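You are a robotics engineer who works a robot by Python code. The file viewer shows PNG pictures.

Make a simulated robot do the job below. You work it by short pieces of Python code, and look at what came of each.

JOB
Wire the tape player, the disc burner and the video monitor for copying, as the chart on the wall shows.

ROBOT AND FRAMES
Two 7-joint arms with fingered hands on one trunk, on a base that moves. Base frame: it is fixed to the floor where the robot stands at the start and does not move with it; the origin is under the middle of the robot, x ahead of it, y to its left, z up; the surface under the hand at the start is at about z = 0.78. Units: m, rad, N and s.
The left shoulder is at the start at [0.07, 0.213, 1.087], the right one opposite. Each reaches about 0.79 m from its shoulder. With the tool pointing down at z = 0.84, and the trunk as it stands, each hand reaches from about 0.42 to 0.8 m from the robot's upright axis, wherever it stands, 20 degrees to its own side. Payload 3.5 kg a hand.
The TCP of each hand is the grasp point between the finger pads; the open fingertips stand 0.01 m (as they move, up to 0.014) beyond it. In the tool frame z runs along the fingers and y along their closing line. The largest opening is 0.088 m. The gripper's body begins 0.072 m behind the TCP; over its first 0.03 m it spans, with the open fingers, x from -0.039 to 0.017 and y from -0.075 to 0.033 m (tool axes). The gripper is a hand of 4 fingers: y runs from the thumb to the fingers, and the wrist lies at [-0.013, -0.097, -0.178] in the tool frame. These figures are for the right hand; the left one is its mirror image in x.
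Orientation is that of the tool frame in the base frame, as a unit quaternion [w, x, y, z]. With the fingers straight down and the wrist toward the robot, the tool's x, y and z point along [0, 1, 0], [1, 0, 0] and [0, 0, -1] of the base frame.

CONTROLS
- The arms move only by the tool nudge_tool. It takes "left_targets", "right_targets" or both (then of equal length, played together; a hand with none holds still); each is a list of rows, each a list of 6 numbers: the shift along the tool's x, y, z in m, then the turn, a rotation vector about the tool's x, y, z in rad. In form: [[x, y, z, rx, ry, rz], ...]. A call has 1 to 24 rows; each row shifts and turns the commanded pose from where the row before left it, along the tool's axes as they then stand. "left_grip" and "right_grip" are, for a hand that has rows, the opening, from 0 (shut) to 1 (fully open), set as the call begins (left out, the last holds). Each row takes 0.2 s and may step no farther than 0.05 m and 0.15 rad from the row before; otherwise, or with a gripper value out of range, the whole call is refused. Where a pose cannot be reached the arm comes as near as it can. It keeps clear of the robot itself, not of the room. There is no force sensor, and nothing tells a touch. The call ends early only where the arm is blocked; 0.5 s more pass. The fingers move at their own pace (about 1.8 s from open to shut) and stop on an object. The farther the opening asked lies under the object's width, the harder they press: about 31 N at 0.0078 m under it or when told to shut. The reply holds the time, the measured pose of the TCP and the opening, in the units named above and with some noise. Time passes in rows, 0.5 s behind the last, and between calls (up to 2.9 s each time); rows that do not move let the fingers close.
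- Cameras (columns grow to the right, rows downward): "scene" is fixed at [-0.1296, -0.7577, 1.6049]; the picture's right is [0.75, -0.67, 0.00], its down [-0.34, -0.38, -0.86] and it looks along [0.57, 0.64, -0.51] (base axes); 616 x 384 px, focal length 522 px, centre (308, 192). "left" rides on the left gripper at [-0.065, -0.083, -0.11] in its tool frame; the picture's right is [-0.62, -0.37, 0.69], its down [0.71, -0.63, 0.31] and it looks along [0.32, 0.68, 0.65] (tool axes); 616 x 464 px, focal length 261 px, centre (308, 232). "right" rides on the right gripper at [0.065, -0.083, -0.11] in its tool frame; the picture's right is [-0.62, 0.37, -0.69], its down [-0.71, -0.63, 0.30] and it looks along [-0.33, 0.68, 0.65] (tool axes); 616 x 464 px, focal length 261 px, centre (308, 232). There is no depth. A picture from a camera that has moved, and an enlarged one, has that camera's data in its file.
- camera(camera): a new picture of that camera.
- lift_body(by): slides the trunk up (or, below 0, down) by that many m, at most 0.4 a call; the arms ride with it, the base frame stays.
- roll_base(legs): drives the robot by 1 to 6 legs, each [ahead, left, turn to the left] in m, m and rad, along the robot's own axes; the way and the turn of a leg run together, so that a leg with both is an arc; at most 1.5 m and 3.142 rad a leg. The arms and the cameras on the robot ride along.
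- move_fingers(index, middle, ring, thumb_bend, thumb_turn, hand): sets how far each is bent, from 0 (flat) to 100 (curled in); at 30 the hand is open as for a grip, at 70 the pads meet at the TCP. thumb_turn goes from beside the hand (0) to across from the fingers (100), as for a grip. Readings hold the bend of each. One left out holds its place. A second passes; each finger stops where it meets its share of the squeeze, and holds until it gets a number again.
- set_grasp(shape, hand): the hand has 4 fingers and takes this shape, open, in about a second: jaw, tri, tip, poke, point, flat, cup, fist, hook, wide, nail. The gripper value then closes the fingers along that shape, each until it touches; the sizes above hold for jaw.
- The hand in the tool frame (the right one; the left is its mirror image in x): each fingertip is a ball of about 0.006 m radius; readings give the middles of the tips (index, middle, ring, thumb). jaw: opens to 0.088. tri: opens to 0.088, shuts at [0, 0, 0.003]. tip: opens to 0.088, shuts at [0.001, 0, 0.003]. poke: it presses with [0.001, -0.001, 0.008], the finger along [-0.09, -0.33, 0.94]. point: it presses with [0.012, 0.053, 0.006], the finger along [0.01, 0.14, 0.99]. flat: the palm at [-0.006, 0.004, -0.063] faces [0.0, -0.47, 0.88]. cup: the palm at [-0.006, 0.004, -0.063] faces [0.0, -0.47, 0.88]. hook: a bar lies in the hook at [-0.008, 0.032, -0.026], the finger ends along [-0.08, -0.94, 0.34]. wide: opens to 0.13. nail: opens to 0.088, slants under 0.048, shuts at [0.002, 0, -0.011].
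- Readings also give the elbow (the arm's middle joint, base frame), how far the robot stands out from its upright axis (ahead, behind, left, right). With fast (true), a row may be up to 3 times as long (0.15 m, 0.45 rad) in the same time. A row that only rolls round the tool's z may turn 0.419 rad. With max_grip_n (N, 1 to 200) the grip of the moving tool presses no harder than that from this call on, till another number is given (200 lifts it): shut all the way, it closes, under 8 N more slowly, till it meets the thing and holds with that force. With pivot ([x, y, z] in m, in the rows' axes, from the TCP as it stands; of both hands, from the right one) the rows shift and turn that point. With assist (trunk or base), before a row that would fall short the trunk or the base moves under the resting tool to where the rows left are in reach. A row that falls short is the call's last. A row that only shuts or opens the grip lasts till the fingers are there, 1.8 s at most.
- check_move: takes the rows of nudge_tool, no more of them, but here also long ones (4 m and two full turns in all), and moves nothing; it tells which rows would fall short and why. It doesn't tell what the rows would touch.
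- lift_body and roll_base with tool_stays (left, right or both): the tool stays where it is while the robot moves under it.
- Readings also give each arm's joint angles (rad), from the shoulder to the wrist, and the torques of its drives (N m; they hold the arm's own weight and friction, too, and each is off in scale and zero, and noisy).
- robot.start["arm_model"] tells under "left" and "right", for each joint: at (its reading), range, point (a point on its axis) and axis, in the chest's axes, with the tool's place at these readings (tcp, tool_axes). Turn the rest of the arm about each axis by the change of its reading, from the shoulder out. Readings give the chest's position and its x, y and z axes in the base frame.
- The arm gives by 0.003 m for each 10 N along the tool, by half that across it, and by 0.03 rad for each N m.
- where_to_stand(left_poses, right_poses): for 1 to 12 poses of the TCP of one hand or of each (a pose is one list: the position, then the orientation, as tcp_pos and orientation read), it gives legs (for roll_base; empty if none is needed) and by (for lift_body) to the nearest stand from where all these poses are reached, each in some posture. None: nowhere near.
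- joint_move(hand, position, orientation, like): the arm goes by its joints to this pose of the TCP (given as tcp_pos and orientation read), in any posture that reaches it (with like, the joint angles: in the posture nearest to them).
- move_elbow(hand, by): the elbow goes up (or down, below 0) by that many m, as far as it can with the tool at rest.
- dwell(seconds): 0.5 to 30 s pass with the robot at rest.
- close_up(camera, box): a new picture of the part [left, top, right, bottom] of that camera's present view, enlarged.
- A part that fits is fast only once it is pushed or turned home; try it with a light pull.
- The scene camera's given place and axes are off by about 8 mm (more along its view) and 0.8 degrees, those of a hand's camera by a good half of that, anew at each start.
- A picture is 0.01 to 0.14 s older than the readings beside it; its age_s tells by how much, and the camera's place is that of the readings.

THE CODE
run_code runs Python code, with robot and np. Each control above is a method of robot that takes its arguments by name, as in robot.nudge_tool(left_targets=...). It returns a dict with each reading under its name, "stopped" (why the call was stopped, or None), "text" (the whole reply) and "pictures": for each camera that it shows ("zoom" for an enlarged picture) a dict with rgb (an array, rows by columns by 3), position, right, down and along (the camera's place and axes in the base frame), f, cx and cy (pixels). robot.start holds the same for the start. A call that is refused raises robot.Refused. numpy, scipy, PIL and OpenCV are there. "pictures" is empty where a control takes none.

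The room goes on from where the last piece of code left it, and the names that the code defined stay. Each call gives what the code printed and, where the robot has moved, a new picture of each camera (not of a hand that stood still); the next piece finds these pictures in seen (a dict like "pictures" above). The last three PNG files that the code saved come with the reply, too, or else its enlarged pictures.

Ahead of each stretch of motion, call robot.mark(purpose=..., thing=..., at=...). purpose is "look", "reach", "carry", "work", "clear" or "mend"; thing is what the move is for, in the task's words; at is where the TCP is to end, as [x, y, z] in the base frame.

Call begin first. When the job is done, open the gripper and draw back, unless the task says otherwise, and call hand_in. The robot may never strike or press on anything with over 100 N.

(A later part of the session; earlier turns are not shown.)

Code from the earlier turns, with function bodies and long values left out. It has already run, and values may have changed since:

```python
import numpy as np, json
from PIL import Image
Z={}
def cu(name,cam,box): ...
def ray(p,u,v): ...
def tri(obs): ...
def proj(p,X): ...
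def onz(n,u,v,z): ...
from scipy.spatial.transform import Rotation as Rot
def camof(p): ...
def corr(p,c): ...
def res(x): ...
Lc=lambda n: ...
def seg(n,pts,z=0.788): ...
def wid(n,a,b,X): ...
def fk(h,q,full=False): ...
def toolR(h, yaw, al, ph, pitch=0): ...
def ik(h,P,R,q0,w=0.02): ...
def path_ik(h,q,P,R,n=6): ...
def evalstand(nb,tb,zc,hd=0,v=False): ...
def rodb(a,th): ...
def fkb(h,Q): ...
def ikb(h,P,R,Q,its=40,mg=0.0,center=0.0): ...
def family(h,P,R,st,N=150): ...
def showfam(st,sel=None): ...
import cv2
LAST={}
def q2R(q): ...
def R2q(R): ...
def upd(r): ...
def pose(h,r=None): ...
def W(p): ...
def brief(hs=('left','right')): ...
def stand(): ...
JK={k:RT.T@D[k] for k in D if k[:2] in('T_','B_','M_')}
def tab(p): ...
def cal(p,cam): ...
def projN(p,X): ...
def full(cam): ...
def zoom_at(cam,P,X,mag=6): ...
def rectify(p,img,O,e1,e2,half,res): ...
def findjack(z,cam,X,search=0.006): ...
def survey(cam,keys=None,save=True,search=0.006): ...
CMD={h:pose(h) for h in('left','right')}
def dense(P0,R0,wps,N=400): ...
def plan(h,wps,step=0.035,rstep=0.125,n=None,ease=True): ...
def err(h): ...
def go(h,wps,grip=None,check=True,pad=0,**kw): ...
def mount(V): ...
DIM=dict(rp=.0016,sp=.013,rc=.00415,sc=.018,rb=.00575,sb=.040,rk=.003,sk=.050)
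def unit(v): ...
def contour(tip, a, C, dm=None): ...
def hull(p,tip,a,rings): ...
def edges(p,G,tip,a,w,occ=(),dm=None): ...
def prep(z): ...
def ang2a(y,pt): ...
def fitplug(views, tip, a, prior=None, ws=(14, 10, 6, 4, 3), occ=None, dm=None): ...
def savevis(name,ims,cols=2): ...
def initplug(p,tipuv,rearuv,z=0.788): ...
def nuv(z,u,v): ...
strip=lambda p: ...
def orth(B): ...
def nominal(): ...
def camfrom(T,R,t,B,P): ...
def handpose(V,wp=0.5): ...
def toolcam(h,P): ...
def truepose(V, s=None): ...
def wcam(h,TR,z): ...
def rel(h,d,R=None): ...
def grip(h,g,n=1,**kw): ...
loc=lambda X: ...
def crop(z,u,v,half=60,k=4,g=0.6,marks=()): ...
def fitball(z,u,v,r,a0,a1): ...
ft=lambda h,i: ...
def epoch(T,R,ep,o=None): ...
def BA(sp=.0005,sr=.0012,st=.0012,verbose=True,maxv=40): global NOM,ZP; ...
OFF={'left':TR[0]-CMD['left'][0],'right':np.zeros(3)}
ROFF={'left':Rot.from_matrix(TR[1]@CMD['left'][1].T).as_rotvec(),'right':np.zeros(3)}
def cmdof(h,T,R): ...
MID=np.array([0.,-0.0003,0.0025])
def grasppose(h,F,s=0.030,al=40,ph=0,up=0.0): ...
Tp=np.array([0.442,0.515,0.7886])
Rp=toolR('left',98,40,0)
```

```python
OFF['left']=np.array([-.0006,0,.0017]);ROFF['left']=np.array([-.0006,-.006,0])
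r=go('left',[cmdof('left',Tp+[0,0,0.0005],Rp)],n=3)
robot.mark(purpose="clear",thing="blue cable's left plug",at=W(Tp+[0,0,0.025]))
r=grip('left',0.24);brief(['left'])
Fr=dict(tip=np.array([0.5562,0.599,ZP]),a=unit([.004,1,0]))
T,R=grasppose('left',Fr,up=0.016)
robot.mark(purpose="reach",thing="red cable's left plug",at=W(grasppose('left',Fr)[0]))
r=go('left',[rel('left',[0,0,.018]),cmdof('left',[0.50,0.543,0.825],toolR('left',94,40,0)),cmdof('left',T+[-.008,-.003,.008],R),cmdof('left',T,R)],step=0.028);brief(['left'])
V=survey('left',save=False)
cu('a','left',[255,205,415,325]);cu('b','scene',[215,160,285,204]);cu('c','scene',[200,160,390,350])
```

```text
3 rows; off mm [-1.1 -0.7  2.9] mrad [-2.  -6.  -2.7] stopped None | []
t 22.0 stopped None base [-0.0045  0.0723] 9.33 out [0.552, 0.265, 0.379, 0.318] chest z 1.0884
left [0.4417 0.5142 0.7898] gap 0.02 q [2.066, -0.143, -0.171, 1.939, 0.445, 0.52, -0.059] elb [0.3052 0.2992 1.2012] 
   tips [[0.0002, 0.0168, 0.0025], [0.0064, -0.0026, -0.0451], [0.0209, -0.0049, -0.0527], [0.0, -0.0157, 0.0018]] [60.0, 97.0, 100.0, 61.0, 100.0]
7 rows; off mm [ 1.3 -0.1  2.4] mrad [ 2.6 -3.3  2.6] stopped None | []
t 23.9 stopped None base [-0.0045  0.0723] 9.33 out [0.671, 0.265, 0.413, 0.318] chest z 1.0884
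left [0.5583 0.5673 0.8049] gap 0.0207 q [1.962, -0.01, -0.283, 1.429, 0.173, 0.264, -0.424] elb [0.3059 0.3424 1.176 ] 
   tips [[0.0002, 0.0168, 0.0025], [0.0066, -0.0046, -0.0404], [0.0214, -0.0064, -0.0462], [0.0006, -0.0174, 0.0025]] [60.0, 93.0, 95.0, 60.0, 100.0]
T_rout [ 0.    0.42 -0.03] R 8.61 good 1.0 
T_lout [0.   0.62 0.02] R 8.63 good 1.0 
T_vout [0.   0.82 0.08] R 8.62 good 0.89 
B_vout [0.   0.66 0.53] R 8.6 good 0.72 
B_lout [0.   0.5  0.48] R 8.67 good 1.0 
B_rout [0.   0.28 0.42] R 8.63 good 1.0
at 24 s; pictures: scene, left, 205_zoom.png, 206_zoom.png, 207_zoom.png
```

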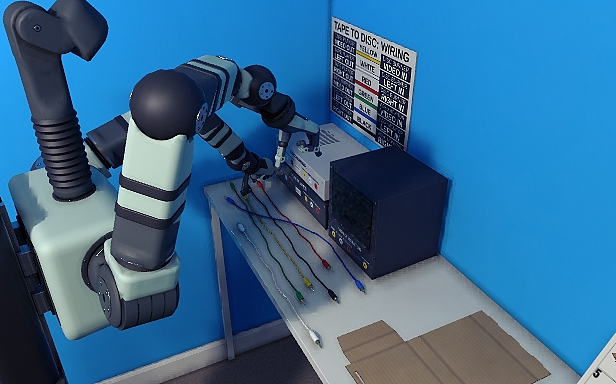

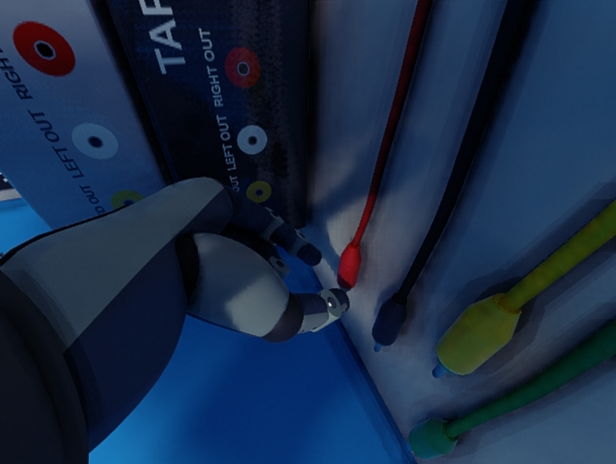

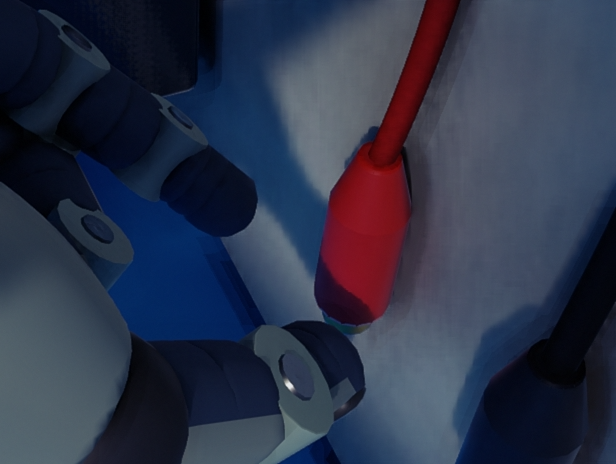

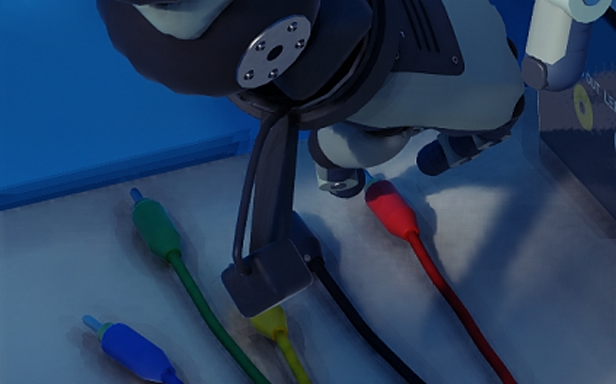

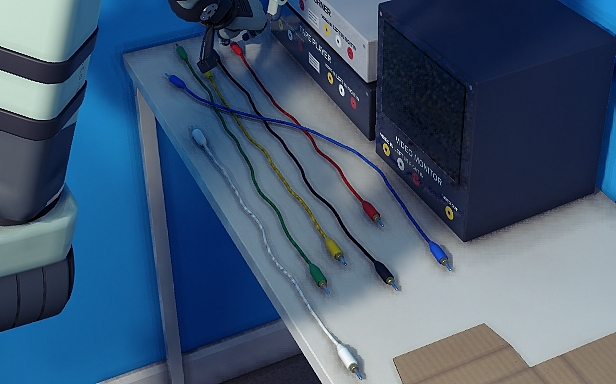

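```python
def spheres(p,items):
    P=[]
    for c,r in items:
        w=unit(c-p['position']);e1=unit(np.cross(w,[.1,.2,1]));e2=np.cross(w,e1);t=np.linspace(0,2*np.pi,30)[:,None]
        P.append(projN(p,c+r*(np.cos(t)*e1+np.sin(t)*e2)))
    return cv2.convexHull(np.vstack(P).astype('f4'))
def thumbocc(h,p,TR):
    t=ft(h,3);k=t+[0,-.009,-.018];w=lambda x:TR[0]+TR[1]@x
    return [spheres(p,[(w(t),.0068),(w(k),.0095)])]
def zoom_box(cam,P,p,X,w,h):
    u,v=projN(p,X);H,Wd=P['rgb'].shape[:2];u=np.clip(u,w/2,Wd-w/2);v=np.clip(v,h/2,H-h/2)
    return robot.close_up(camera=cam,box=[int(u-w/2),int(v-h/2),int(u+w/2),int(v+h/2)])['pictures']['zoom']
def scenezoom(X,w=70):return zoom_box('scene',Z['S0'],cal(Z['S0'],'scene'),X,w,w*384/616)
def onTable(h,V,F0,scene=True,ws=(16,10,6,4,3)):
    TR=truepose(V);P=full(h);c=F0['tip']-0.03*F0['a'];z=zoom_box(h,P,wcam(h,TR,P),c,130,98);p=wcam(h,TR,z)
    vs=[(p,z)];oc=[thumbocc(h,p,TR)]
    if scene:zs=scenezoom(c);vs.append((cal(zs,'scene'),zs));oc.append([])
    F=fitplug(vs,F0['tip'],F0['a'],ws=ws,occ=oc,prior=lambda t,a:[a[2]/.004,(t[2]-ZP)/.0004]);savevis('fit',F['vis'])
    c=F['tip']-0.031*F['a'];m=TR[0]+TR[1]@MID;F['TR']=TR
    print('plug',F['tip'],'yaw',round(np.degrees(np.arctan2(F['a'][1],F['a'][0])),1),'inl',round(F['inl'],2),'pinch->plug mm',np.round((c-m)*1000,1),'true-cmd',np.round((TR[0]-CMD[h][0])*1000,1))
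    F['d']=c-m;return F
s=BA(verbose=1);F=onTable('left',V,Fr)
```

```text
cost 45.7 477 plug z 0.7864827231289566 0.00082257968934825 epochs {0: array([0.0011, 0.0005, 0.    ]), 1: array([0., 0., 0.])}
scene [  7.3  -9.   -9.9  -8.6 -13.4   1.1] +- [2.2 2.2 3.  1.5 1.5 2.5]
left [ -0.3   1.9   4.3 -12.5  -2.8   7.6] +- [0.4 0.4 0.7 1.3 1.1 1.3]
right [  5.4   5.7  -5.7  -5.8 -10.2  -4.2] +- [0.8 0.7 0.9 1.8 2.  1.4]
view err rms [0.42 0.41 0.28 0.44 0.42 0.3 ]
plug [0.5575 0.5985 0.7858] yaw 88.6 inl 0.61 pinch->plug mm [ -0.3  -1.2 -16.5] true-cmd [ 0.3 -0.3  1.9]
at 24 s; pictures: fit.png
```

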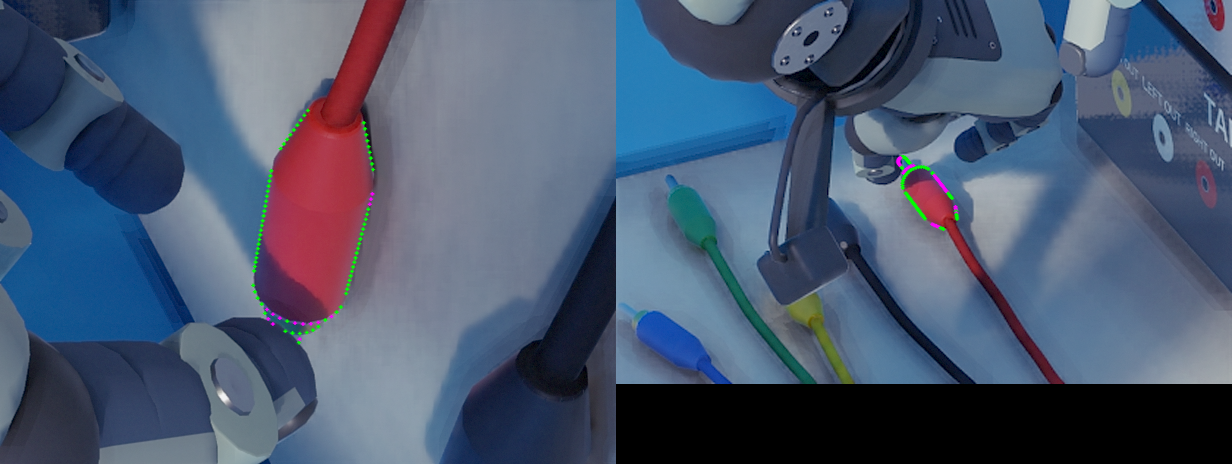

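```python
def pick(h,d,n=3,pad=5):
    go(h,[rel(h,d)],n=n)
    r=grip(h,0,n=pad,max_grip_n=7)
    print('gap',LAST[h+'_finger_gap'],LAST[h+'_fingertips'],err(h));return r
pick('left',[-.0006,-.001,-.0158])
PIN=np.array([0,-.0003,.0022])
def front(h,jack,gap,ph,al=40,s=0.031,yaw=0):
    R=toolR(h,yaw,al,ph);a=ang2a(np.radians(yaw),0);return JK[jack]-(gap+s)*a-R@PIN,R
if 0.007<LAST['left_finger_gap']<0.0125:
    T,R=front('left','T_rout',0.016,12)
    robot.mark(purpose="carry",thing="red plug to the tape player's RIGHT OUT",at=W(T))
    OFF['left']=np.array([0,0,.0018]);ROFF['left']=np.array([0.001,-.004,0.002])
    r=go('left',[rel('left',[-.002,-.002,.015]),cmdof('left',[0.555,0.53,0.82],toolR('left',55,40,4)),cmdof('left',[0.565,0.49,0.823],toolR('left',15,40,10)),cmdof('left',T,R)],step=0.025);brief(['left'])
    V=survey('left',save=False)
    cu('a','left',[255,205,415,325]);cu('b','scene',[235,145,305,189]);cu('c','scene',[200,160,390,350])
```

```text
3 rows; off mm [-0.6 -0.5  3.3] mrad [ 2.4 -1.6  6.2] stopped None | []
gap 0.0045 [[-0.0013, 0.0075, 0.0043], [0.0074, -0.0027, -0.0438], [0.0209, -0.0058, -0.0492], [0.0001, -0.0117, 0.0021]] (array([-0.7899,  0.21  ,  2.5467]), array([ 3.1591, -3.7312,  3.7057]))
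at 26 s; pictures: scene, left
```

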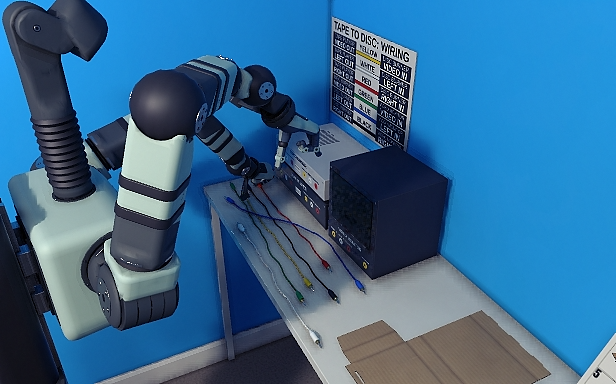

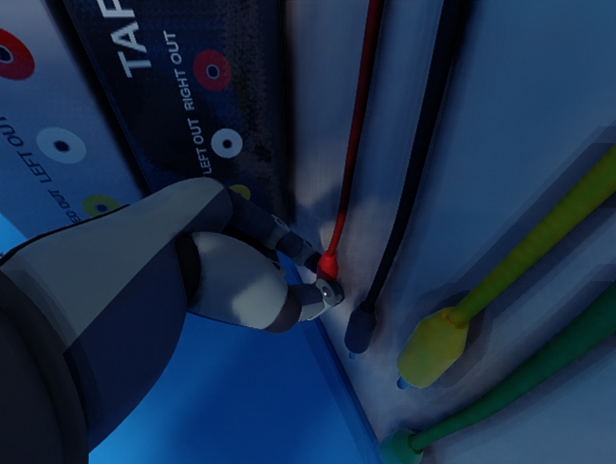

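```python
cu('a','left',[265,220,385,310]);cu('b','scene',[230,165,290,202])
savevis('g',[(255*(Z[k]['rgb']/255.)**.55).astype('u1') for k in'ab'])
r=robot.check_move(left_targets=[[0]*6]);print(r['text'])
```

```text
every row is in reach
left fingertips at the last pose, as now bent (base frame): [[0.692, 0.403, 0.785], [0.674, 0.381, 0.828], [0.673, 0.388, 0.841], [0.673, 0.407, 0.787]]
at 26 s; pictures: scene, g.png
```

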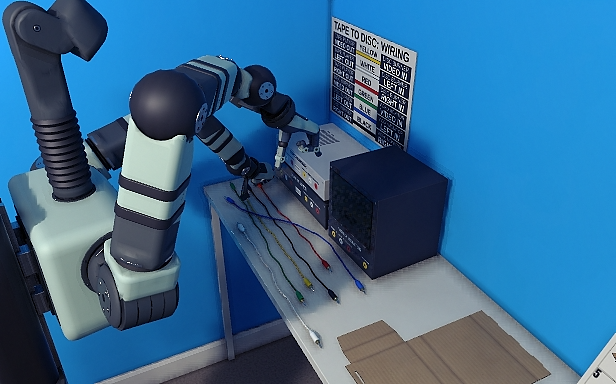

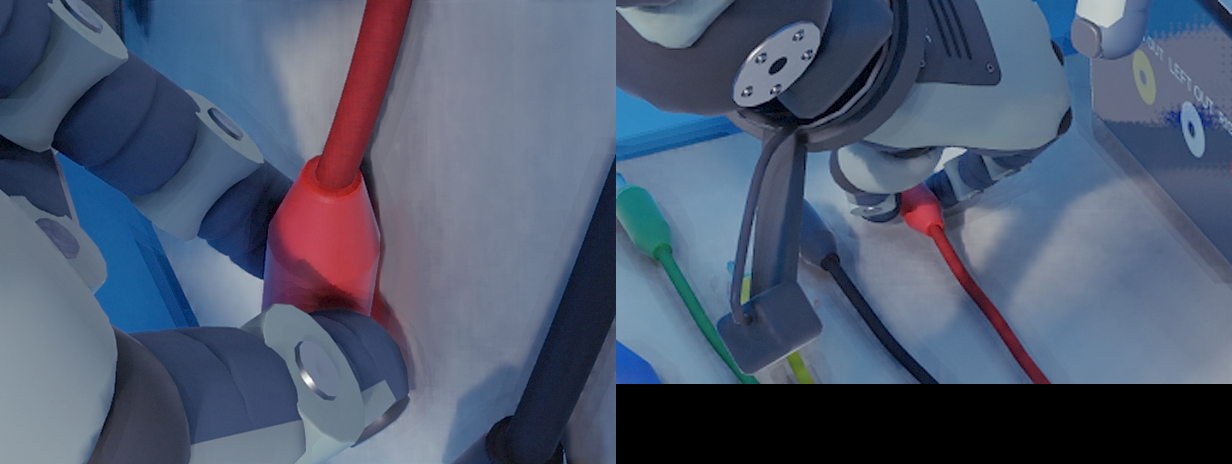

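```python
T,R=front('left','T_rout',0.016,12)
robot.mark(purpose="carry",thing="red plug to the tape player's RIGHT OUT",at=W(T))
OFF['left']=np.array([0,0,.0018]);ROFF['left']=np.array([0.001,-.004,0.002])
r=go('left',[rel('left',[-.002,-.002,.015]),cmdof('left',[0.555,0.53,0.82],toolR('left',55,40,4)),cmdof('left',[0.565,0.49,0.823],toolR('left',15,40,10)),cmdof('left',T,R)],step=0.025);brief(['left'])
V=survey('left',save=False)
cu('a','left',[255,205,415,325]);cu('b','scene',[235,145,305,189]);cu('c','scene',[200,160,390,350])
```

```text
15 rows; off mm [-0.1  1.4  2.7] mrad [ 3.  -6.3  3.1] stopped None | []
t 29.9 stopped None base [-0.0045  0.0723] 9.33 out [0.657, 0.265, 0.482, 0.317] chest z 1.0881
left [0.5768 0.4796 0.8224] gap 0.0067 q [1.792, 0.258, -0.592, 0.89, -1.229, -0.122, -1.637] elb [0.2894 0.4279 1.1272] 
   tips [[-0.0013, 0.0075, 0.0043], [0.0069, -0.0029, -0.045], [0.0212, -0.0048, -0.0518], [-0.0015, -0.0117, 0.0025]] [66.0, 98.0, 99.0, 65.0, 100.0]
B_vin [ 0.   -2.54  1.77] R 7.7 good 0.57 BAD
B_lin [ 0.    5.5  -6.03] R 7.52 good 0.52 BAD
B_rin [ 0.   -5.26 -2.52] R 8.28 good 0.62 
T_vin [0.   5.74 5.44] R 8.88 good 0.58 BAD
T_lin [ 0.   -2.78 -2.57] R 7.66 good 0.54 BAD
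T_rin [0.   1.84 5.04] R 7.75 good 0.49 BAD
T_rout [0.   0.11 1.06] R 8.57 good 0.72 
T_lout [0.   0.19 1.03] R 8.58 good 1.0 
T_vout [0.   0.23 1.02] R 8.58 good 1.0 
M_vin [0.   1.22 1.31] R 8.11 good 0.27 BAD
M_lin [0.   1.52 1.53] R 8.02 good 0.29 BAD
M_rin [0.   5.99 5.93] R 9.04 good 0.43 BAD
M_vout [0.   2.53 1.69] R 7.89 good 0.5 BAD
B_lout [0.   0.12 1.14] R 8.61 good 1.0 
B_rout [0.   0.09 1.13] R 8.56 good 1.0
at 30 s; pictures: scene, left, 238_zoom.png, 239_zoom.png, 240_zoom.png
```

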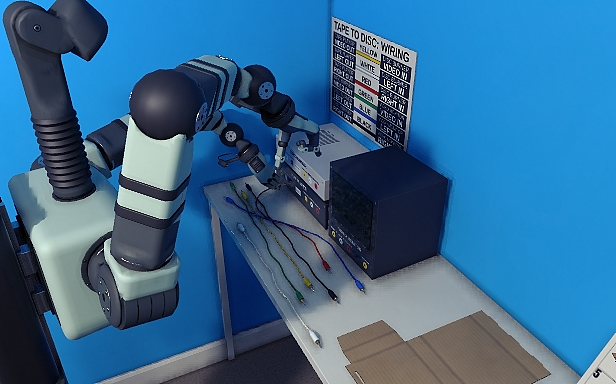

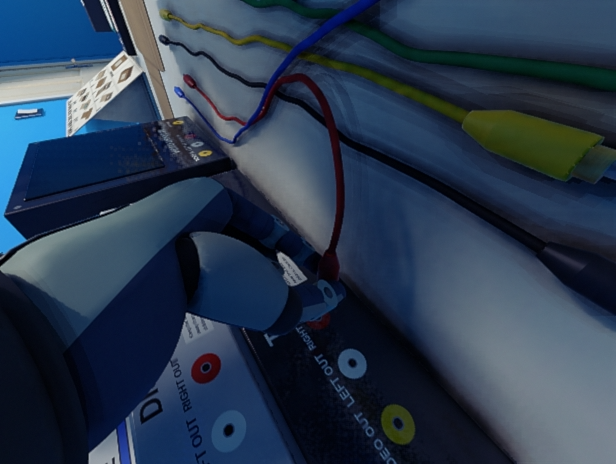

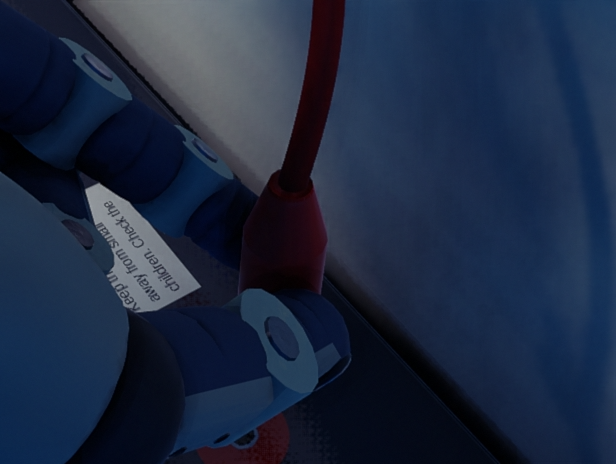

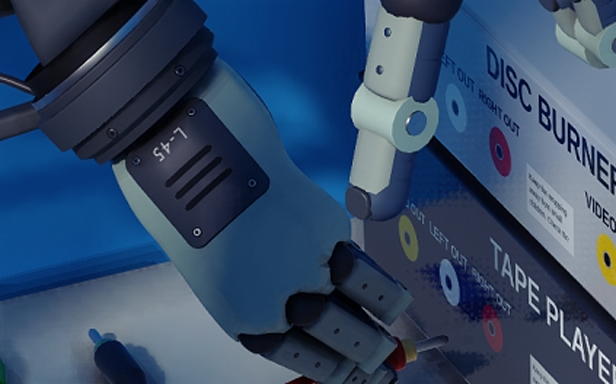

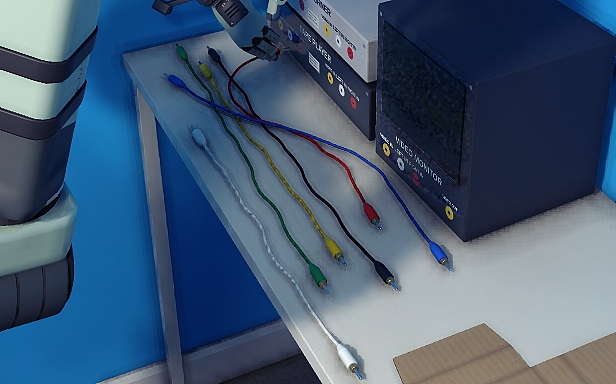

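```python
V['ob'].pop('B_rin',None)
s=BA(verbose=1);print({k:JK[k] for k in('T_rout','T_lout','T_vout')})
def fingerocc(h,p,TR):
    s=1 if h=='left' else -1;w=lambda x:TR[0]+TR[1]@(np.array(x)*[s,1,1]);o=[]
    i=ft(h,0)*[s,1,1]
    o.append(spheres(p,[(w(i),.0058),(w([0,.019,-.008]),.007)]));o.append(spheres(p,[(w([0,.019,-.008]),.007),(w([-.002,.027,-.024]),.0075)]))
    for x in(.008,.022):o.append(spheres(p,[(w([x,.004,-.024]),.007),(w([x,.024,-.022]),.0075),(w([x,.026,-.05]),.008)]))
    return o
def inhand(h,V,F0=None,extra=(),ws=(14,9,6,4,3),usescene=True):
    TR=truepose(V);sg=1 if h=='left' else -1
    if F0 is None:
        a=TR[1]@np.array([sg*np.cos(np.radians(40)),0,np.sin(np.radians(40))]);tip=TR[0]+TR[1]@PIN+0.031*a
    else:a=TR[1]@F0['al'];tip=TR[0]+TR[1]@F0['tl']
    P=full(h);z=zoom_box(h,P,wcam(h,TR,P),tip-0.036*a,103,78);p=wcam(h,TR,z);vs=[(p,z)];oc=[thumbocc(h,p,TR)]
    if usescene:
        zs=scenezoom(tip-0.02*a,80);ps=cal(zs,'scene');vs.append((ps,zs));oc.append(fingerocc(h,ps,TR))
    for p2,z2 in extra:vs.append((p2,z2));oc.append(fingerocc(h,p2,TR))
    m=TR[0]+TR[1]@PIN
    def prior(t,a):d=m-t;return (d-(d@a)*a)/.0015
    F=fitplug(vs,tip,a,ws=ws,occ=oc,prior=prior);F['TR']=TR;F['tl']=TR[1].T@(F['tip']-TR[0]);F['al']=TR[1].T@F['a'];F['vs']=vs
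    print('tip',F['tip'],'yaw,pitch',np.round(np.degrees([np.arctan2(F['a'][1],F['a'][0]),np.arcsin(F['a'][2])]),1),'in tool',F['tl'],F['al'],'s',round((F['tip']-m)@F['a'],4),'off axis',np.round(prior(F['tip'],F['a'])*1.5,1),'inl',round(F['inl'],2),F['n'])
    savevis('fit',F['vis']);return F
F=inhand('left',V);print((JK['T_rout']-F['tip'])*1000)
```

```text
cost 47.6 493 plug z 0.7864933639815264 0.0008033413600119295 epochs {0: array([0.0011, 0.0005, 0.0001]), 1: array([0., 0., 0.])}
scene [  7.1  -8.9  -9.9  -8.5 -13.2   0.6] +- [2.2 2.2 2.9 1.5 1.5 2.4]
left [ -0.2   2.    4.5 -12.2  -3.    7.2] +- [0.4 0.3 0.4 1.2 0.8 1.1]
right [ 5.2  5.6 -5.8 -5.6 -9.6 -4.3] +- [0.8 0.6 0.9 1.8 1.8 1.3]
view err rms [0.41 0.39 0.35 0.42 0.39 0.33]
{'T_rout': array([0.6254, 0.479 , 0.82  ]), 'T_lout': array([0.6253, 0.515 , 0.82  ]), 'T_vout': array([0.6252, 0.551 , 0.8199])}
tip [0.6089 0.4816 0.8185] yaw,pitch [ 1.3 -1.4] in tool [ 0.0218 -0.0011  0.0233] [ 0.7465 -0.0168  0.6652] s 0.0304 off axis [ 0.  -0.6  1.1] inl 0.81 48
[16.5051 -2.5248  1.4844]
at 30 s; pictures: fit.png
```

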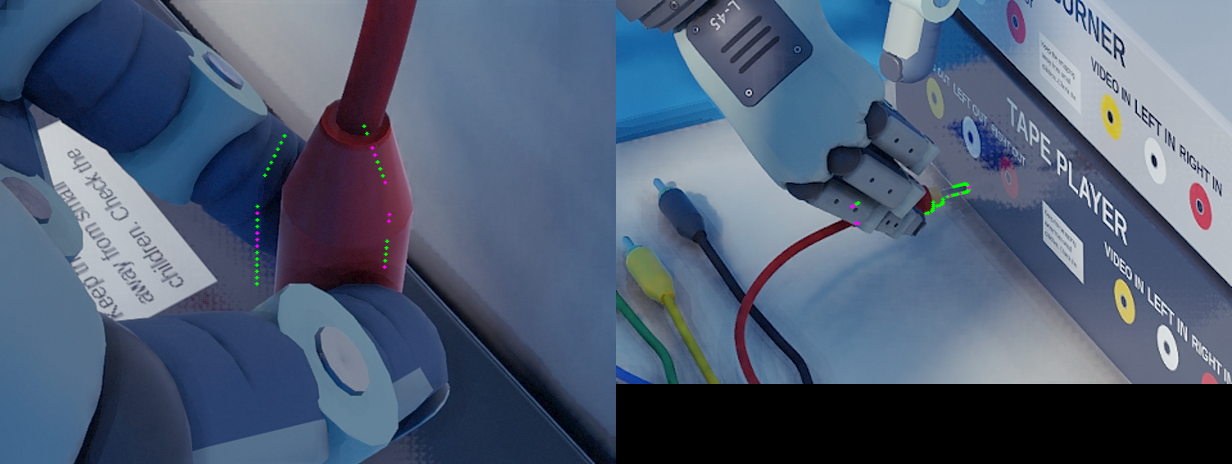

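```python
def coarse(p,z,tip,a,occ,rng=40):
    G=prep(z);d=DIM;X,T,O,part=contour(tip,a,p['position']);uv=projN(p,X);t=projN(p,X+1e-4*T)-uv;n=np.c_[-t[:,1],t[:,0]];n/=np.linalg.norm(n,axis=1)[:,None]
    _,_,ok,_=edges(p,G+rng_noise(G),tip,a,3,occ);uv=uv[ok];n=n[ok]
    G=cv2.GaussianBlur(G,(0,0),1.5);gx=cv2.Sobel(G,cv2.CV_32F,1,0)/8;gy=cv2.Sobel(G,cv2.CV_32F,0,1)/8;H,Wd=G.shape[:2];best=(-1,0,0)
    for du in range(-rng,rng+1,2):
        for dv in range(-rng,rng+1,2):
            x=np.clip((uv[:,0]+du).astype(int),0,Wd-1);y=np.clip((uv[:,1]+dv).astype(int),0,H-1)
            sc=np.minimum(np.linalg.norm(gx[y,x]*n[:,:1]+gy[y,x]*n[:,1:],axis=1),5).mean()-0.002*np.hypot(du,dv)
            if sc>best[0]:best=(sc,du,dv)
    dep=(tip-0.035*a-p['position'])@p['along']
    return (best[1]*p['right']+best[2]*p['down'])*dep/p['f']
def rng_noise(G):return np.random.default_rng(0).normal(0,20,G.shape).astype('f4')
def inhand(h,V,F0=None,extra=(),ws=(10,7,5,3,3),usescene=True,al=40,s0=0.031):
    TR=truepose(V);sg=1 if h=='left' else -1
    if F0 is None:
        a=TR[1]@np.array([sg*np.cos(np.radians(al)),0,np.sin(np.radians(al))]);tip=TR[0]+TR[1]@PIN+s0*a
    else:a=TR[1]@F0['al'];tip=TR[0]+TR[1]@F0['tl']
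    P=full(h);z=zoom_box(h,P,wcam(h,TR,P),tip-0.036*a,103,78);p=wcam(h,TR,z);vs=[(p,z)];oc=[thumbocc(h,p,TR)]
    tip=tip+coarse(p,z,tip,a,oc[0])
    if usescene:
        zs=scenezoom(tip-0.02*a,80);ps=cal(zs,'scene');vs.append((ps,zs));oc.append(fingerocc(h,ps,TR))
    for p2,z2 in extra:vs.append((p2,z2));oc.append(fingerocc(h,p2,TR))
    m=TR[0]+TR[1]@PIN
    def prior(t,a):d=m-t;return (d-(d@a)*a)/.0015
    F=fitplug(vs,tip,a,ws=ws,occ=oc,prior=prior);F['TR']=TR;F['tl']=TR[1].T@(F['tip']-TR[0]);F['al']=TR[1].T@F['a'];F['vs']=vs;F['oc']=oc
    print('tip',F['tip'],'yaw,pitch',np.round(np.degrees([np.arctan2(F['a'][1],F['a'][0]),np.arcsin(F['a'][2])]),1),'in tool',F['tl'],F['al'],'s',round((F['tip']-m)@F['a'],4),'off axis',np.round(prior(F['tip'],F['a'])*1.5,1),'inl',round(F['inl'],2),F['n'])
    savevis('fit',F['vis']);return F
F1=inhand('left',V,usescene=False);savevis('fit1',F1['vis'])
F=inhand('left',V);print((JK['T_rout']-F['tip'])*1000)
zs=F['vs'][1][1];u,v=projN(F['vs'][1][0],F['tip']);Image.fromarray(np.hstack([crop(zs,u,v,60,5,marks=[(u,v,.5),(*projN(F['vs'][1][0],JK['T_rout']),1)])])).save('pin.png')
```

```text
tip [0.609  0.4843 0.8194] yaw,pitch [3.1 2. ] in tool [ 0.0221 -0.004   0.0231] [ 0.7776 -0.0597  0.6259] s 0.0305 off axis [ 0.1 -2.4  2. ] inl 0.97 38
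tip [0.6093 0.4826 0.8181] yaw,pitch [1.2 0.5] in tool [ 0.0217 -0.0021  0.0241] [ 0.7672 -0.0208  0.641 ] s 0.0307 off axis [ 0.  -1.7  2.6] inl 0.84 51
[16.116  -3.5544  1.9338]
at 30 s; pictures: fit1.png, fit.png, pin.png
```

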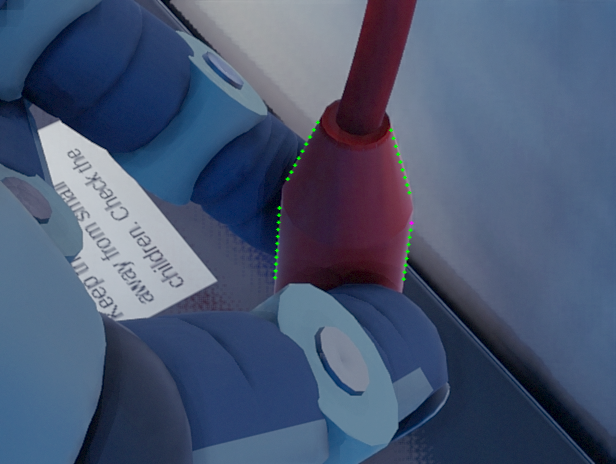

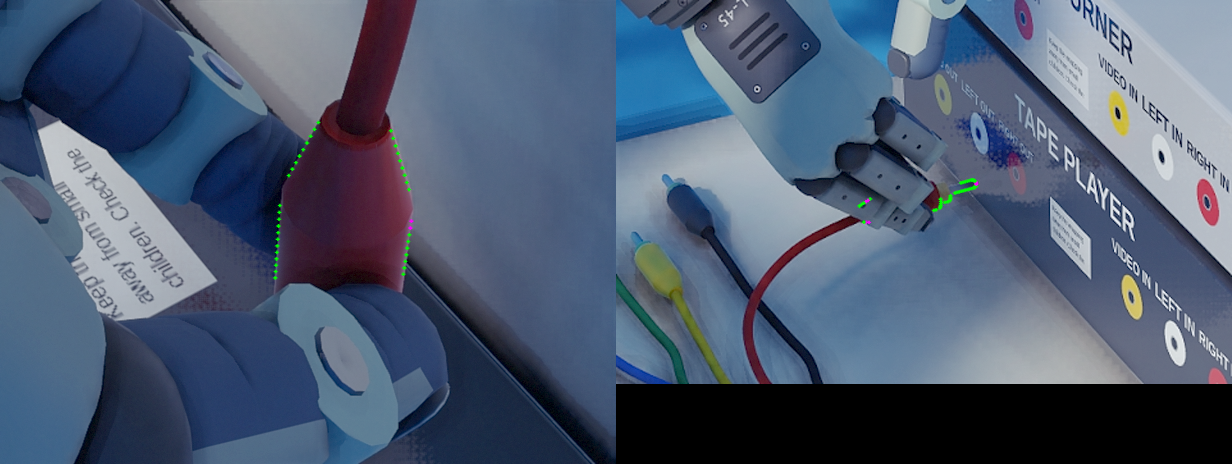

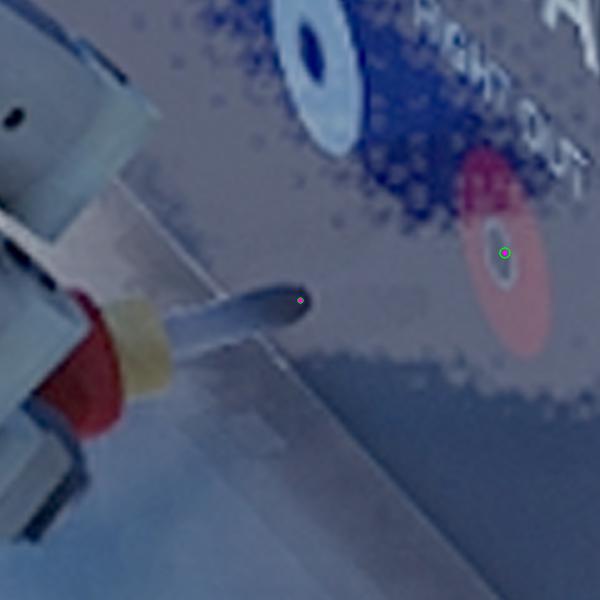

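```python
VL=V;TR=truepose(VL)
cu('y1','left',[450,80,616,205]);py=wcam('left',TR,Z['y1']);zs=scenezoom(np.array([.492,.535,.786]),60);ps=cal(zs,'scene')
Fy=fitplug([(py,Z['y1']),(ps,zs)],np.array([.4915,.558,.786]),np.array([0,1.,0]),ws=(25,16,10,6,4),prior=lambda t,a:[a[2]/.004,(t[2]-.786)/.0004]);print(Fy['tip'],Fy['a'],Fy['inl'])
savevis('fit',Fy['vis'])
VR=survey('right',keys=['T_rout','T_lout','T_vin','B_vin','T_rin','B_rin'],save=False);TRr=truepose(VR);Pr=full('right')
zr=zoom_box('right',Pr,wcam('right',TRr,Pr),F['tip'],103,78);print(projN(wcam('right',TRr,zr),F['tip']));savevis('rv',[(255*(zr['rgb']/255.)**.6).astype('u1')])
```

```text
[0.491  0.5563 0.7866] [0.0074 1.     0.0003] 0.8598130841121495
T_rout [ 0.   -1.77  3.08] R 8.49 good 1.0 
T_lout [ 0.   -2.03  3.23] R 8.53 good 0.98 
T_vin [ 0.   -1.18  2.98] R 8.56 good 1.0 
B_vin [ 0.   -1.26  2.61] R 8.53 good 1.0 
T_rin [ 0.   -0.76  2.82] R 8.6 good 1.0 
B_rin [ 0.   -0.77  2.38] R 8.54 good 0.98 
[288.6931 181.8539]
at 30 s; pictures: fit.png, rv.png
```

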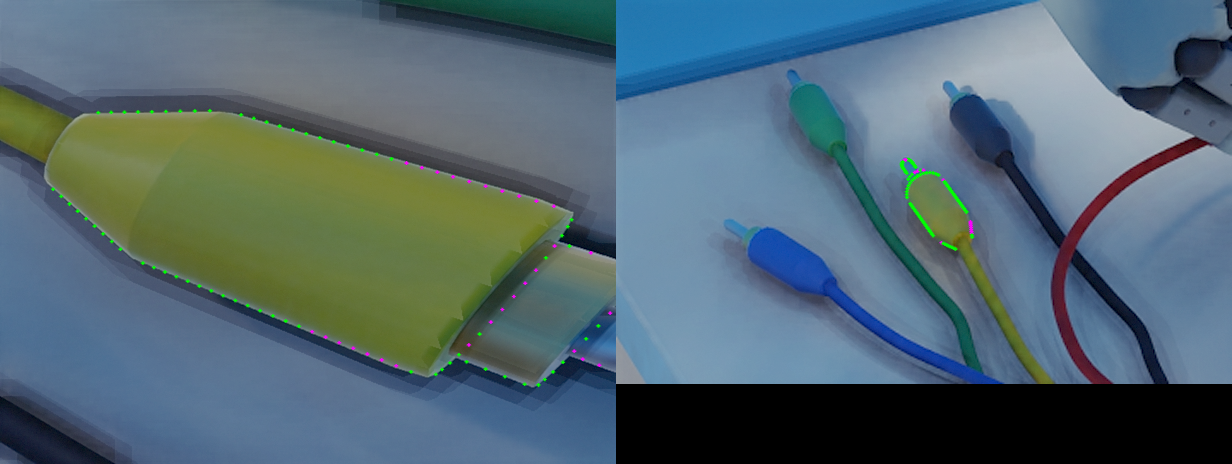

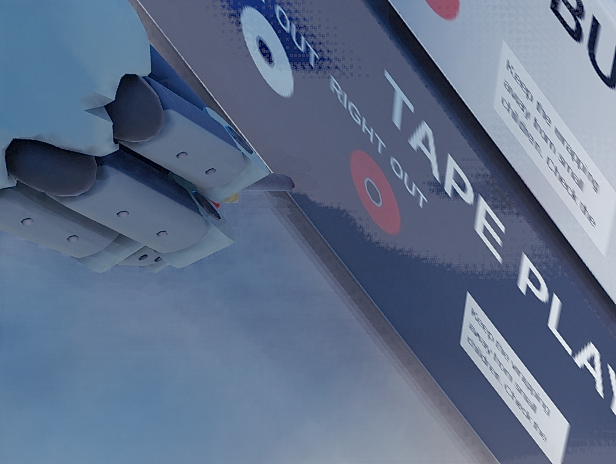

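```python
DIM.update(sp=.0136,sc=.0186,sb=.0406,sk=.0506)
def sceneshift(ps,zs,keys):
    # local correction of the scene camera from rings in the same picture
    ds=[]
    for k in keys:
        u,v=projN(ps,JK[k])
        if 25<u<590 and 25<v<360:
            j=findjack(zs,'scene',JK[k],0.002)
            if j['good']>0.7:ds.append(j['uv']-[u,v])
    q=dict(ps)
    if ds:d=np.median(ds,0);q['cx']+=d[0];q['cy']+=d[1];print('scene shift px',np.round(d,1),len(ds))
    return q
def inhand(h,V,F0=None,other=None,ws=(10,7,5,3,3),usescene=True,al=40,s0=0.031,sp=.0015):
    TR=truepose(V);sg=1 if h=='left' else -1;m=TR[0]+TR[1]@(0.5*(ft(h,0)+ft(h,3)))
    if F0 is None:
        a=TR[1]@np.array([sg*np.cos(np.radians(al)),0,np.sin(np.radians(al))]);tip=m+s0*a
    else:a=TR[1]@F0['al'];tip=TR[0]+TR[1]@F0['tl']
    P=full(h);z=zoom_box(h,P,wcam(h,TR,P),tip-0.036*a,103,78);p=wcam(h,TR,z);vs=[(p,z)];oc=[thumbocc(h,p,TR)]
    tip=tip+coarse(p,z,tip,a,oc[0])
    if usescene:
        zs=scenezoom(tip-0.005*a,90);ps=sceneshift(cal(zs,'scene'),zs,JK);vs.append((ps,zs));oc.append(fingerocc(h,ps,TR)+thumbocc(h,ps,TR)*(h=='right'))
    if other is not None:
        o=other['cam'];TO=truepose(other);Po=full(o);zo=zoom_box(o,Po,wcam(o,TO,Po),tip-0.01*a,103,78);po=wcam(o,TO,zo);vs.append((po,zo));oc.append(fingerocc(h,po,TR))
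    def prior(t,a):d=m-t;return (d-(d@a)*a)/sp
    F=fitplug(vs,tip,a,ws=ws,occ=oc,prior=prior);F['TR']=TR;F['tl']=TR[1].T@(F['tip']-TR[0]);F['al']=TR[1].T@F['a'];F['vs']=vs;F['oc']=oc
    print('tip',F['tip'],'yaw,pitch',np.round(np.degrees([np.arctan2(F['a'][1],F['a'][0]),np.arcsin(F['a'][2])]),1),'in tool',F['tl'],F['al'],'s',round((F['tip']-m)@F['a'],4),'off axis',np.round(prior(F['tip'],F['a'])*sp*1000,1),'inl',round(F['inl'],2),F['n'])
    ims=[F['vis'][0]]
    for (pp,zz),vi in zip(vs[1:],F['vis'][1:]):
        u,v=projN(pp,F['tip']-0.008*F['a']);X,_,_,_=contour(F['tip'],F['a'],pp['position']);ims.append(crop(zz,u,v,58,4,marks=[(*q,.15) for q in projN(pp,X)[::2]]+[(*projN(pp,JK[k]),.6) for k in JK]))
    savevis('fit',ims,3);return F
F=inhand('left',VL,usescene=False);F=inhand('left',VL);F=inhand('left',VL,other=VR);print((JK['T_rout']-F['tip'])*1000)
```

```text
tip [0.6094 0.4843 0.8193] yaw,pitch [2.8 1.7] in tool [ 0.0224 -0.004   0.0234] [ 0.7755 -0.0539  0.629 ] s 0.0311 off axis [-0.  -0.3  0.5] inl 0.97 38
scene shift px [-0.2 -0.2] 9
tip [0.6099 0.4826 0.818 ] yaw,pitch [1.1 0.4] in tool [ 0.0221 -0.0021  0.0245] [ 0.7662 -0.0199  0.6423] s 0.0315 off axis [-0.   0.4  1.1] inl 0.96 49
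scene shift px [-0.2 -0.2] 9
tip [0.6099 0.4824 0.8181] yaw,pitch [0.8 0.4] in tool [ 0.0222 -0.0019  0.0244] [ 0.7672 -0.014   0.6413] s 0.0316 off axis [-0.   0.4  1.1] inl 0.87 23
[15.5151 -3.39    1.928 ]
at 30 s; pictures: fit.png
```

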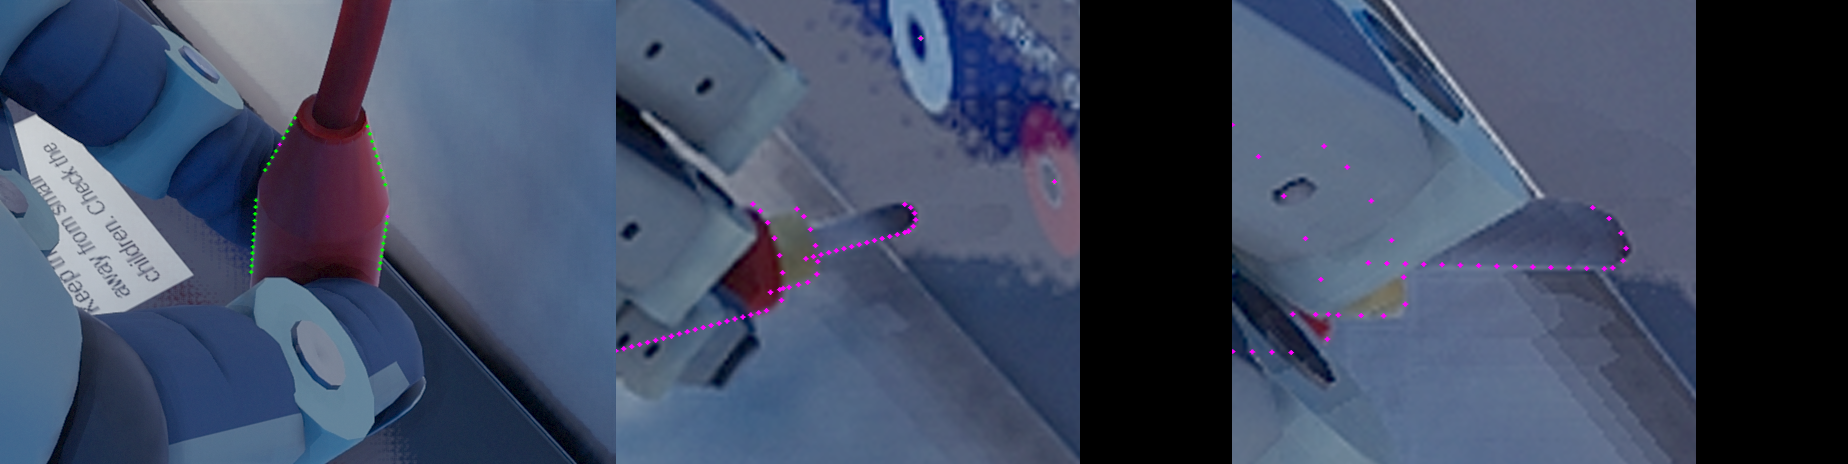

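```python
def axis(jack):
    J=np.array([JK[k] for k in JK if k[0]==jack[0]]);sl=np.polyfit(J[:,1],J[:,0],1)[0];return unit([1,-sl,0])
def aim(h,F,jack,gap,rot=True):
    ax=axis(jack);c=np.cross(F['a'],ax);Q=Rot.from_rotvec(c/max(np.linalg.norm(c),1e-9)*np.arcsin(np.linalg.norm(c))*rot).as_matrix()
    T,R=F['TR'];Tn=JK[jack]-gap*ax+Q@(T-F['tip'])
    return CMD[h][0]+(Tn-T),Q@CMD[h][1]
LKEYS=['T_rout','T_lout','T_vout','B_vout','B_lout','B_rout']
robot.mark(purpose="work",thing="red plug into the tape player's RIGHT OUT",at=W(aim('left',F,'T_rout',-0.0136)[0]))
go('left',[aim('left',F,'T_rout',0.003)],n=3)
VL=survey('left',keys=[k for k in LKEYS if k!='T_rout'],save=False);F=inhand('left',VL,F,other=VR);print((JK['T_rout']-F['tip'])*1000,LAST['left_joint torques'])
```

```text
3 rows; off mm [1.5 0.5 1.1] mrad [ 1.1 -1.2  3.3] stopped None | []
T_lout [0.   0.46 0.12] R 8.57 good 1.0 
T_vout [0.   0.48 0.11] R 8.57 good 1.0 
B_lout [0.   0.48 0.15] R 8.6 good 1.0 
B_rout [0.   0.47 0.15] R 8.56 good 1.0 
scene shift px [-0.1 -0.3] 7
tip [0.6229 0.4794 0.819 ] yaw,pitch [ 0.5 -0.1] in tool [ 0.0221 -0.0021  0.0244] [ 0.7685 -0.0176  0.6396] s 0.0315 off axis [-0.   0.3  1.2] inl 0.87 23
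[ 2.5607 -0.3252  1.0366] [16.6, -1.32, -0.77, -3.77, -0.35, 0.32, 0.03]
at 31 s; pictures: scene, left, fit.png
```

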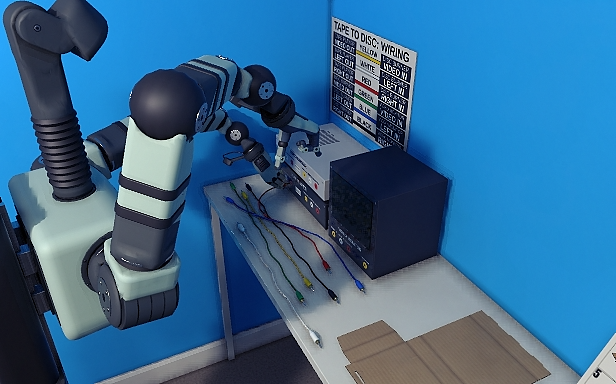

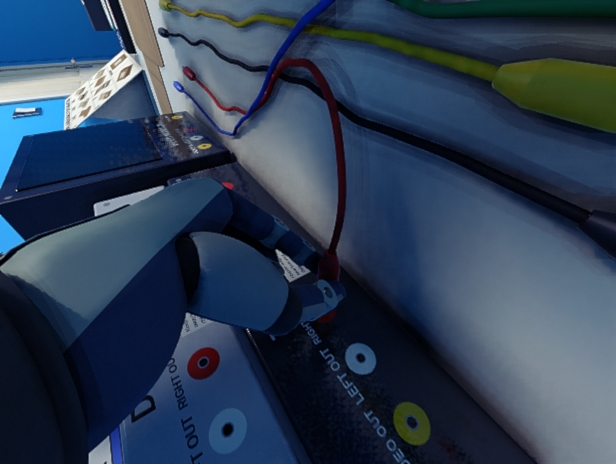

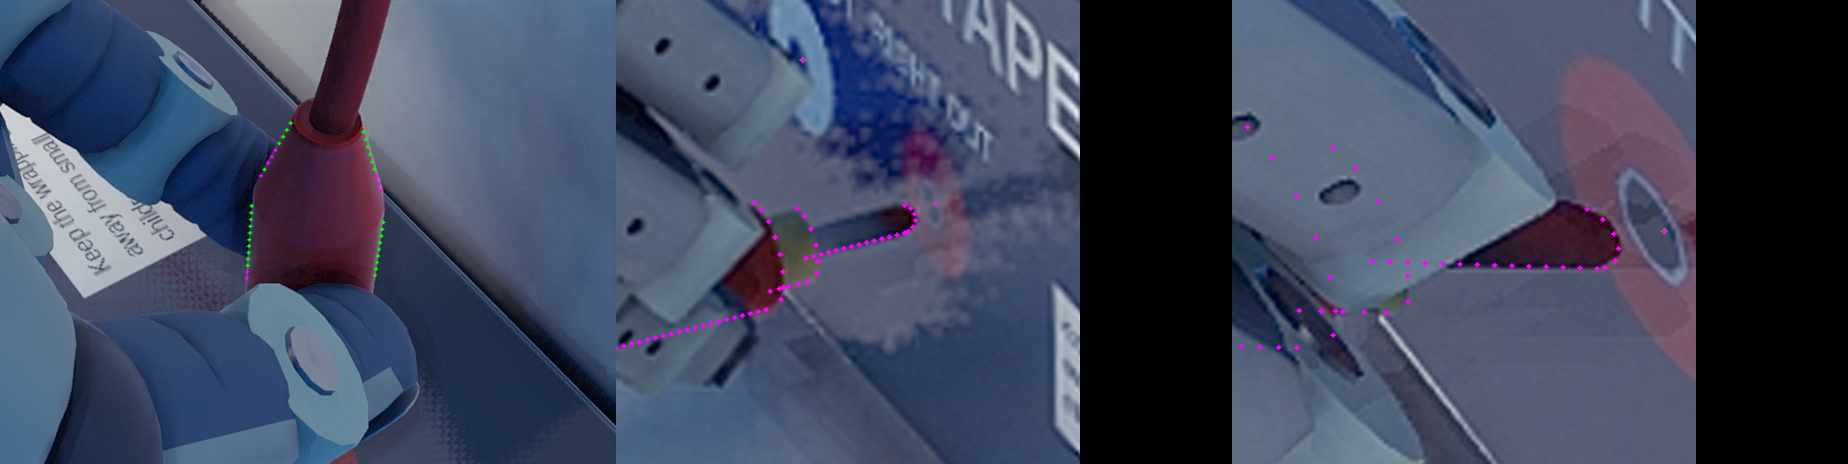

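```python
def seq(h,wps,**kw):
    # one row per waypoint
    rows=[];p,r=CMD[h]
    for pn,rn in wps:
        rows.append([float(x) for x in np.r_[r.T@(pn-p),Rot.from_matrix(r.T@rn).as_rotvec()]]);p,r=np.array(pn),rn
    res=upd(robot.nudge_tool(**{h+'_targets':rows},**kw));CMD[h]=(p,r);e=err(h)
    print(len(rows),'rows; off mm',np.round(e[0],1),'mrad',np.round(e[1],1),'stopped',res['stopped'],'tau',LAST[h+'_joint torques'],'tips',ft(h,0),ft(h,3));return res
seq('left',[aim('left',F,'T_rout',g,rot=False) for g in(0.002,0.0005,-0.002,-0.0045,-0.007)])
VL=survey('left',keys=[k for k in LKEYS if k!='T_rout'],save=False);F2=inhand('left',VL,F,other=VR);print((JK['T_rout']-F2['tip'])*1000)
```

```text
5 rows; off mm [-1.8 -1.3  0.6] mrad [1.6 0.9 1.6] stopped None tau [16.5, -1.17, -0.28, -5.06, -0.07, 0.82, -0.05] tips [-0.0013  0.0075  0.0043] [-0.0018 -0.0116  0.002 ]
T_lout [0.   0.51 0.07] R 8.62 good 1.0 
T_vout [0.   0.75 0.15] R 8.62 good 1.0 
B_lout [0.   0.28 0.53] R 8.66 good 1.0 
B_rout [0.   0.02 0.46] R 8.62 good 1.0 
scene shift px [-0.1 -0.3] 6
tip [0.6287 0.479  0.82  ] yaw,pitch [4.  0.8] in tool [ 0.0206 -0.0037  0.024 ] [ 0.7679 -0.0831  0.6351] s 0.0304 off axis [-0.1  0.4  2.1] inl 0.5 14
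[-3.2991  0.0309  0.0402]
at 33 s; pictures: scene, left, fit.png
```

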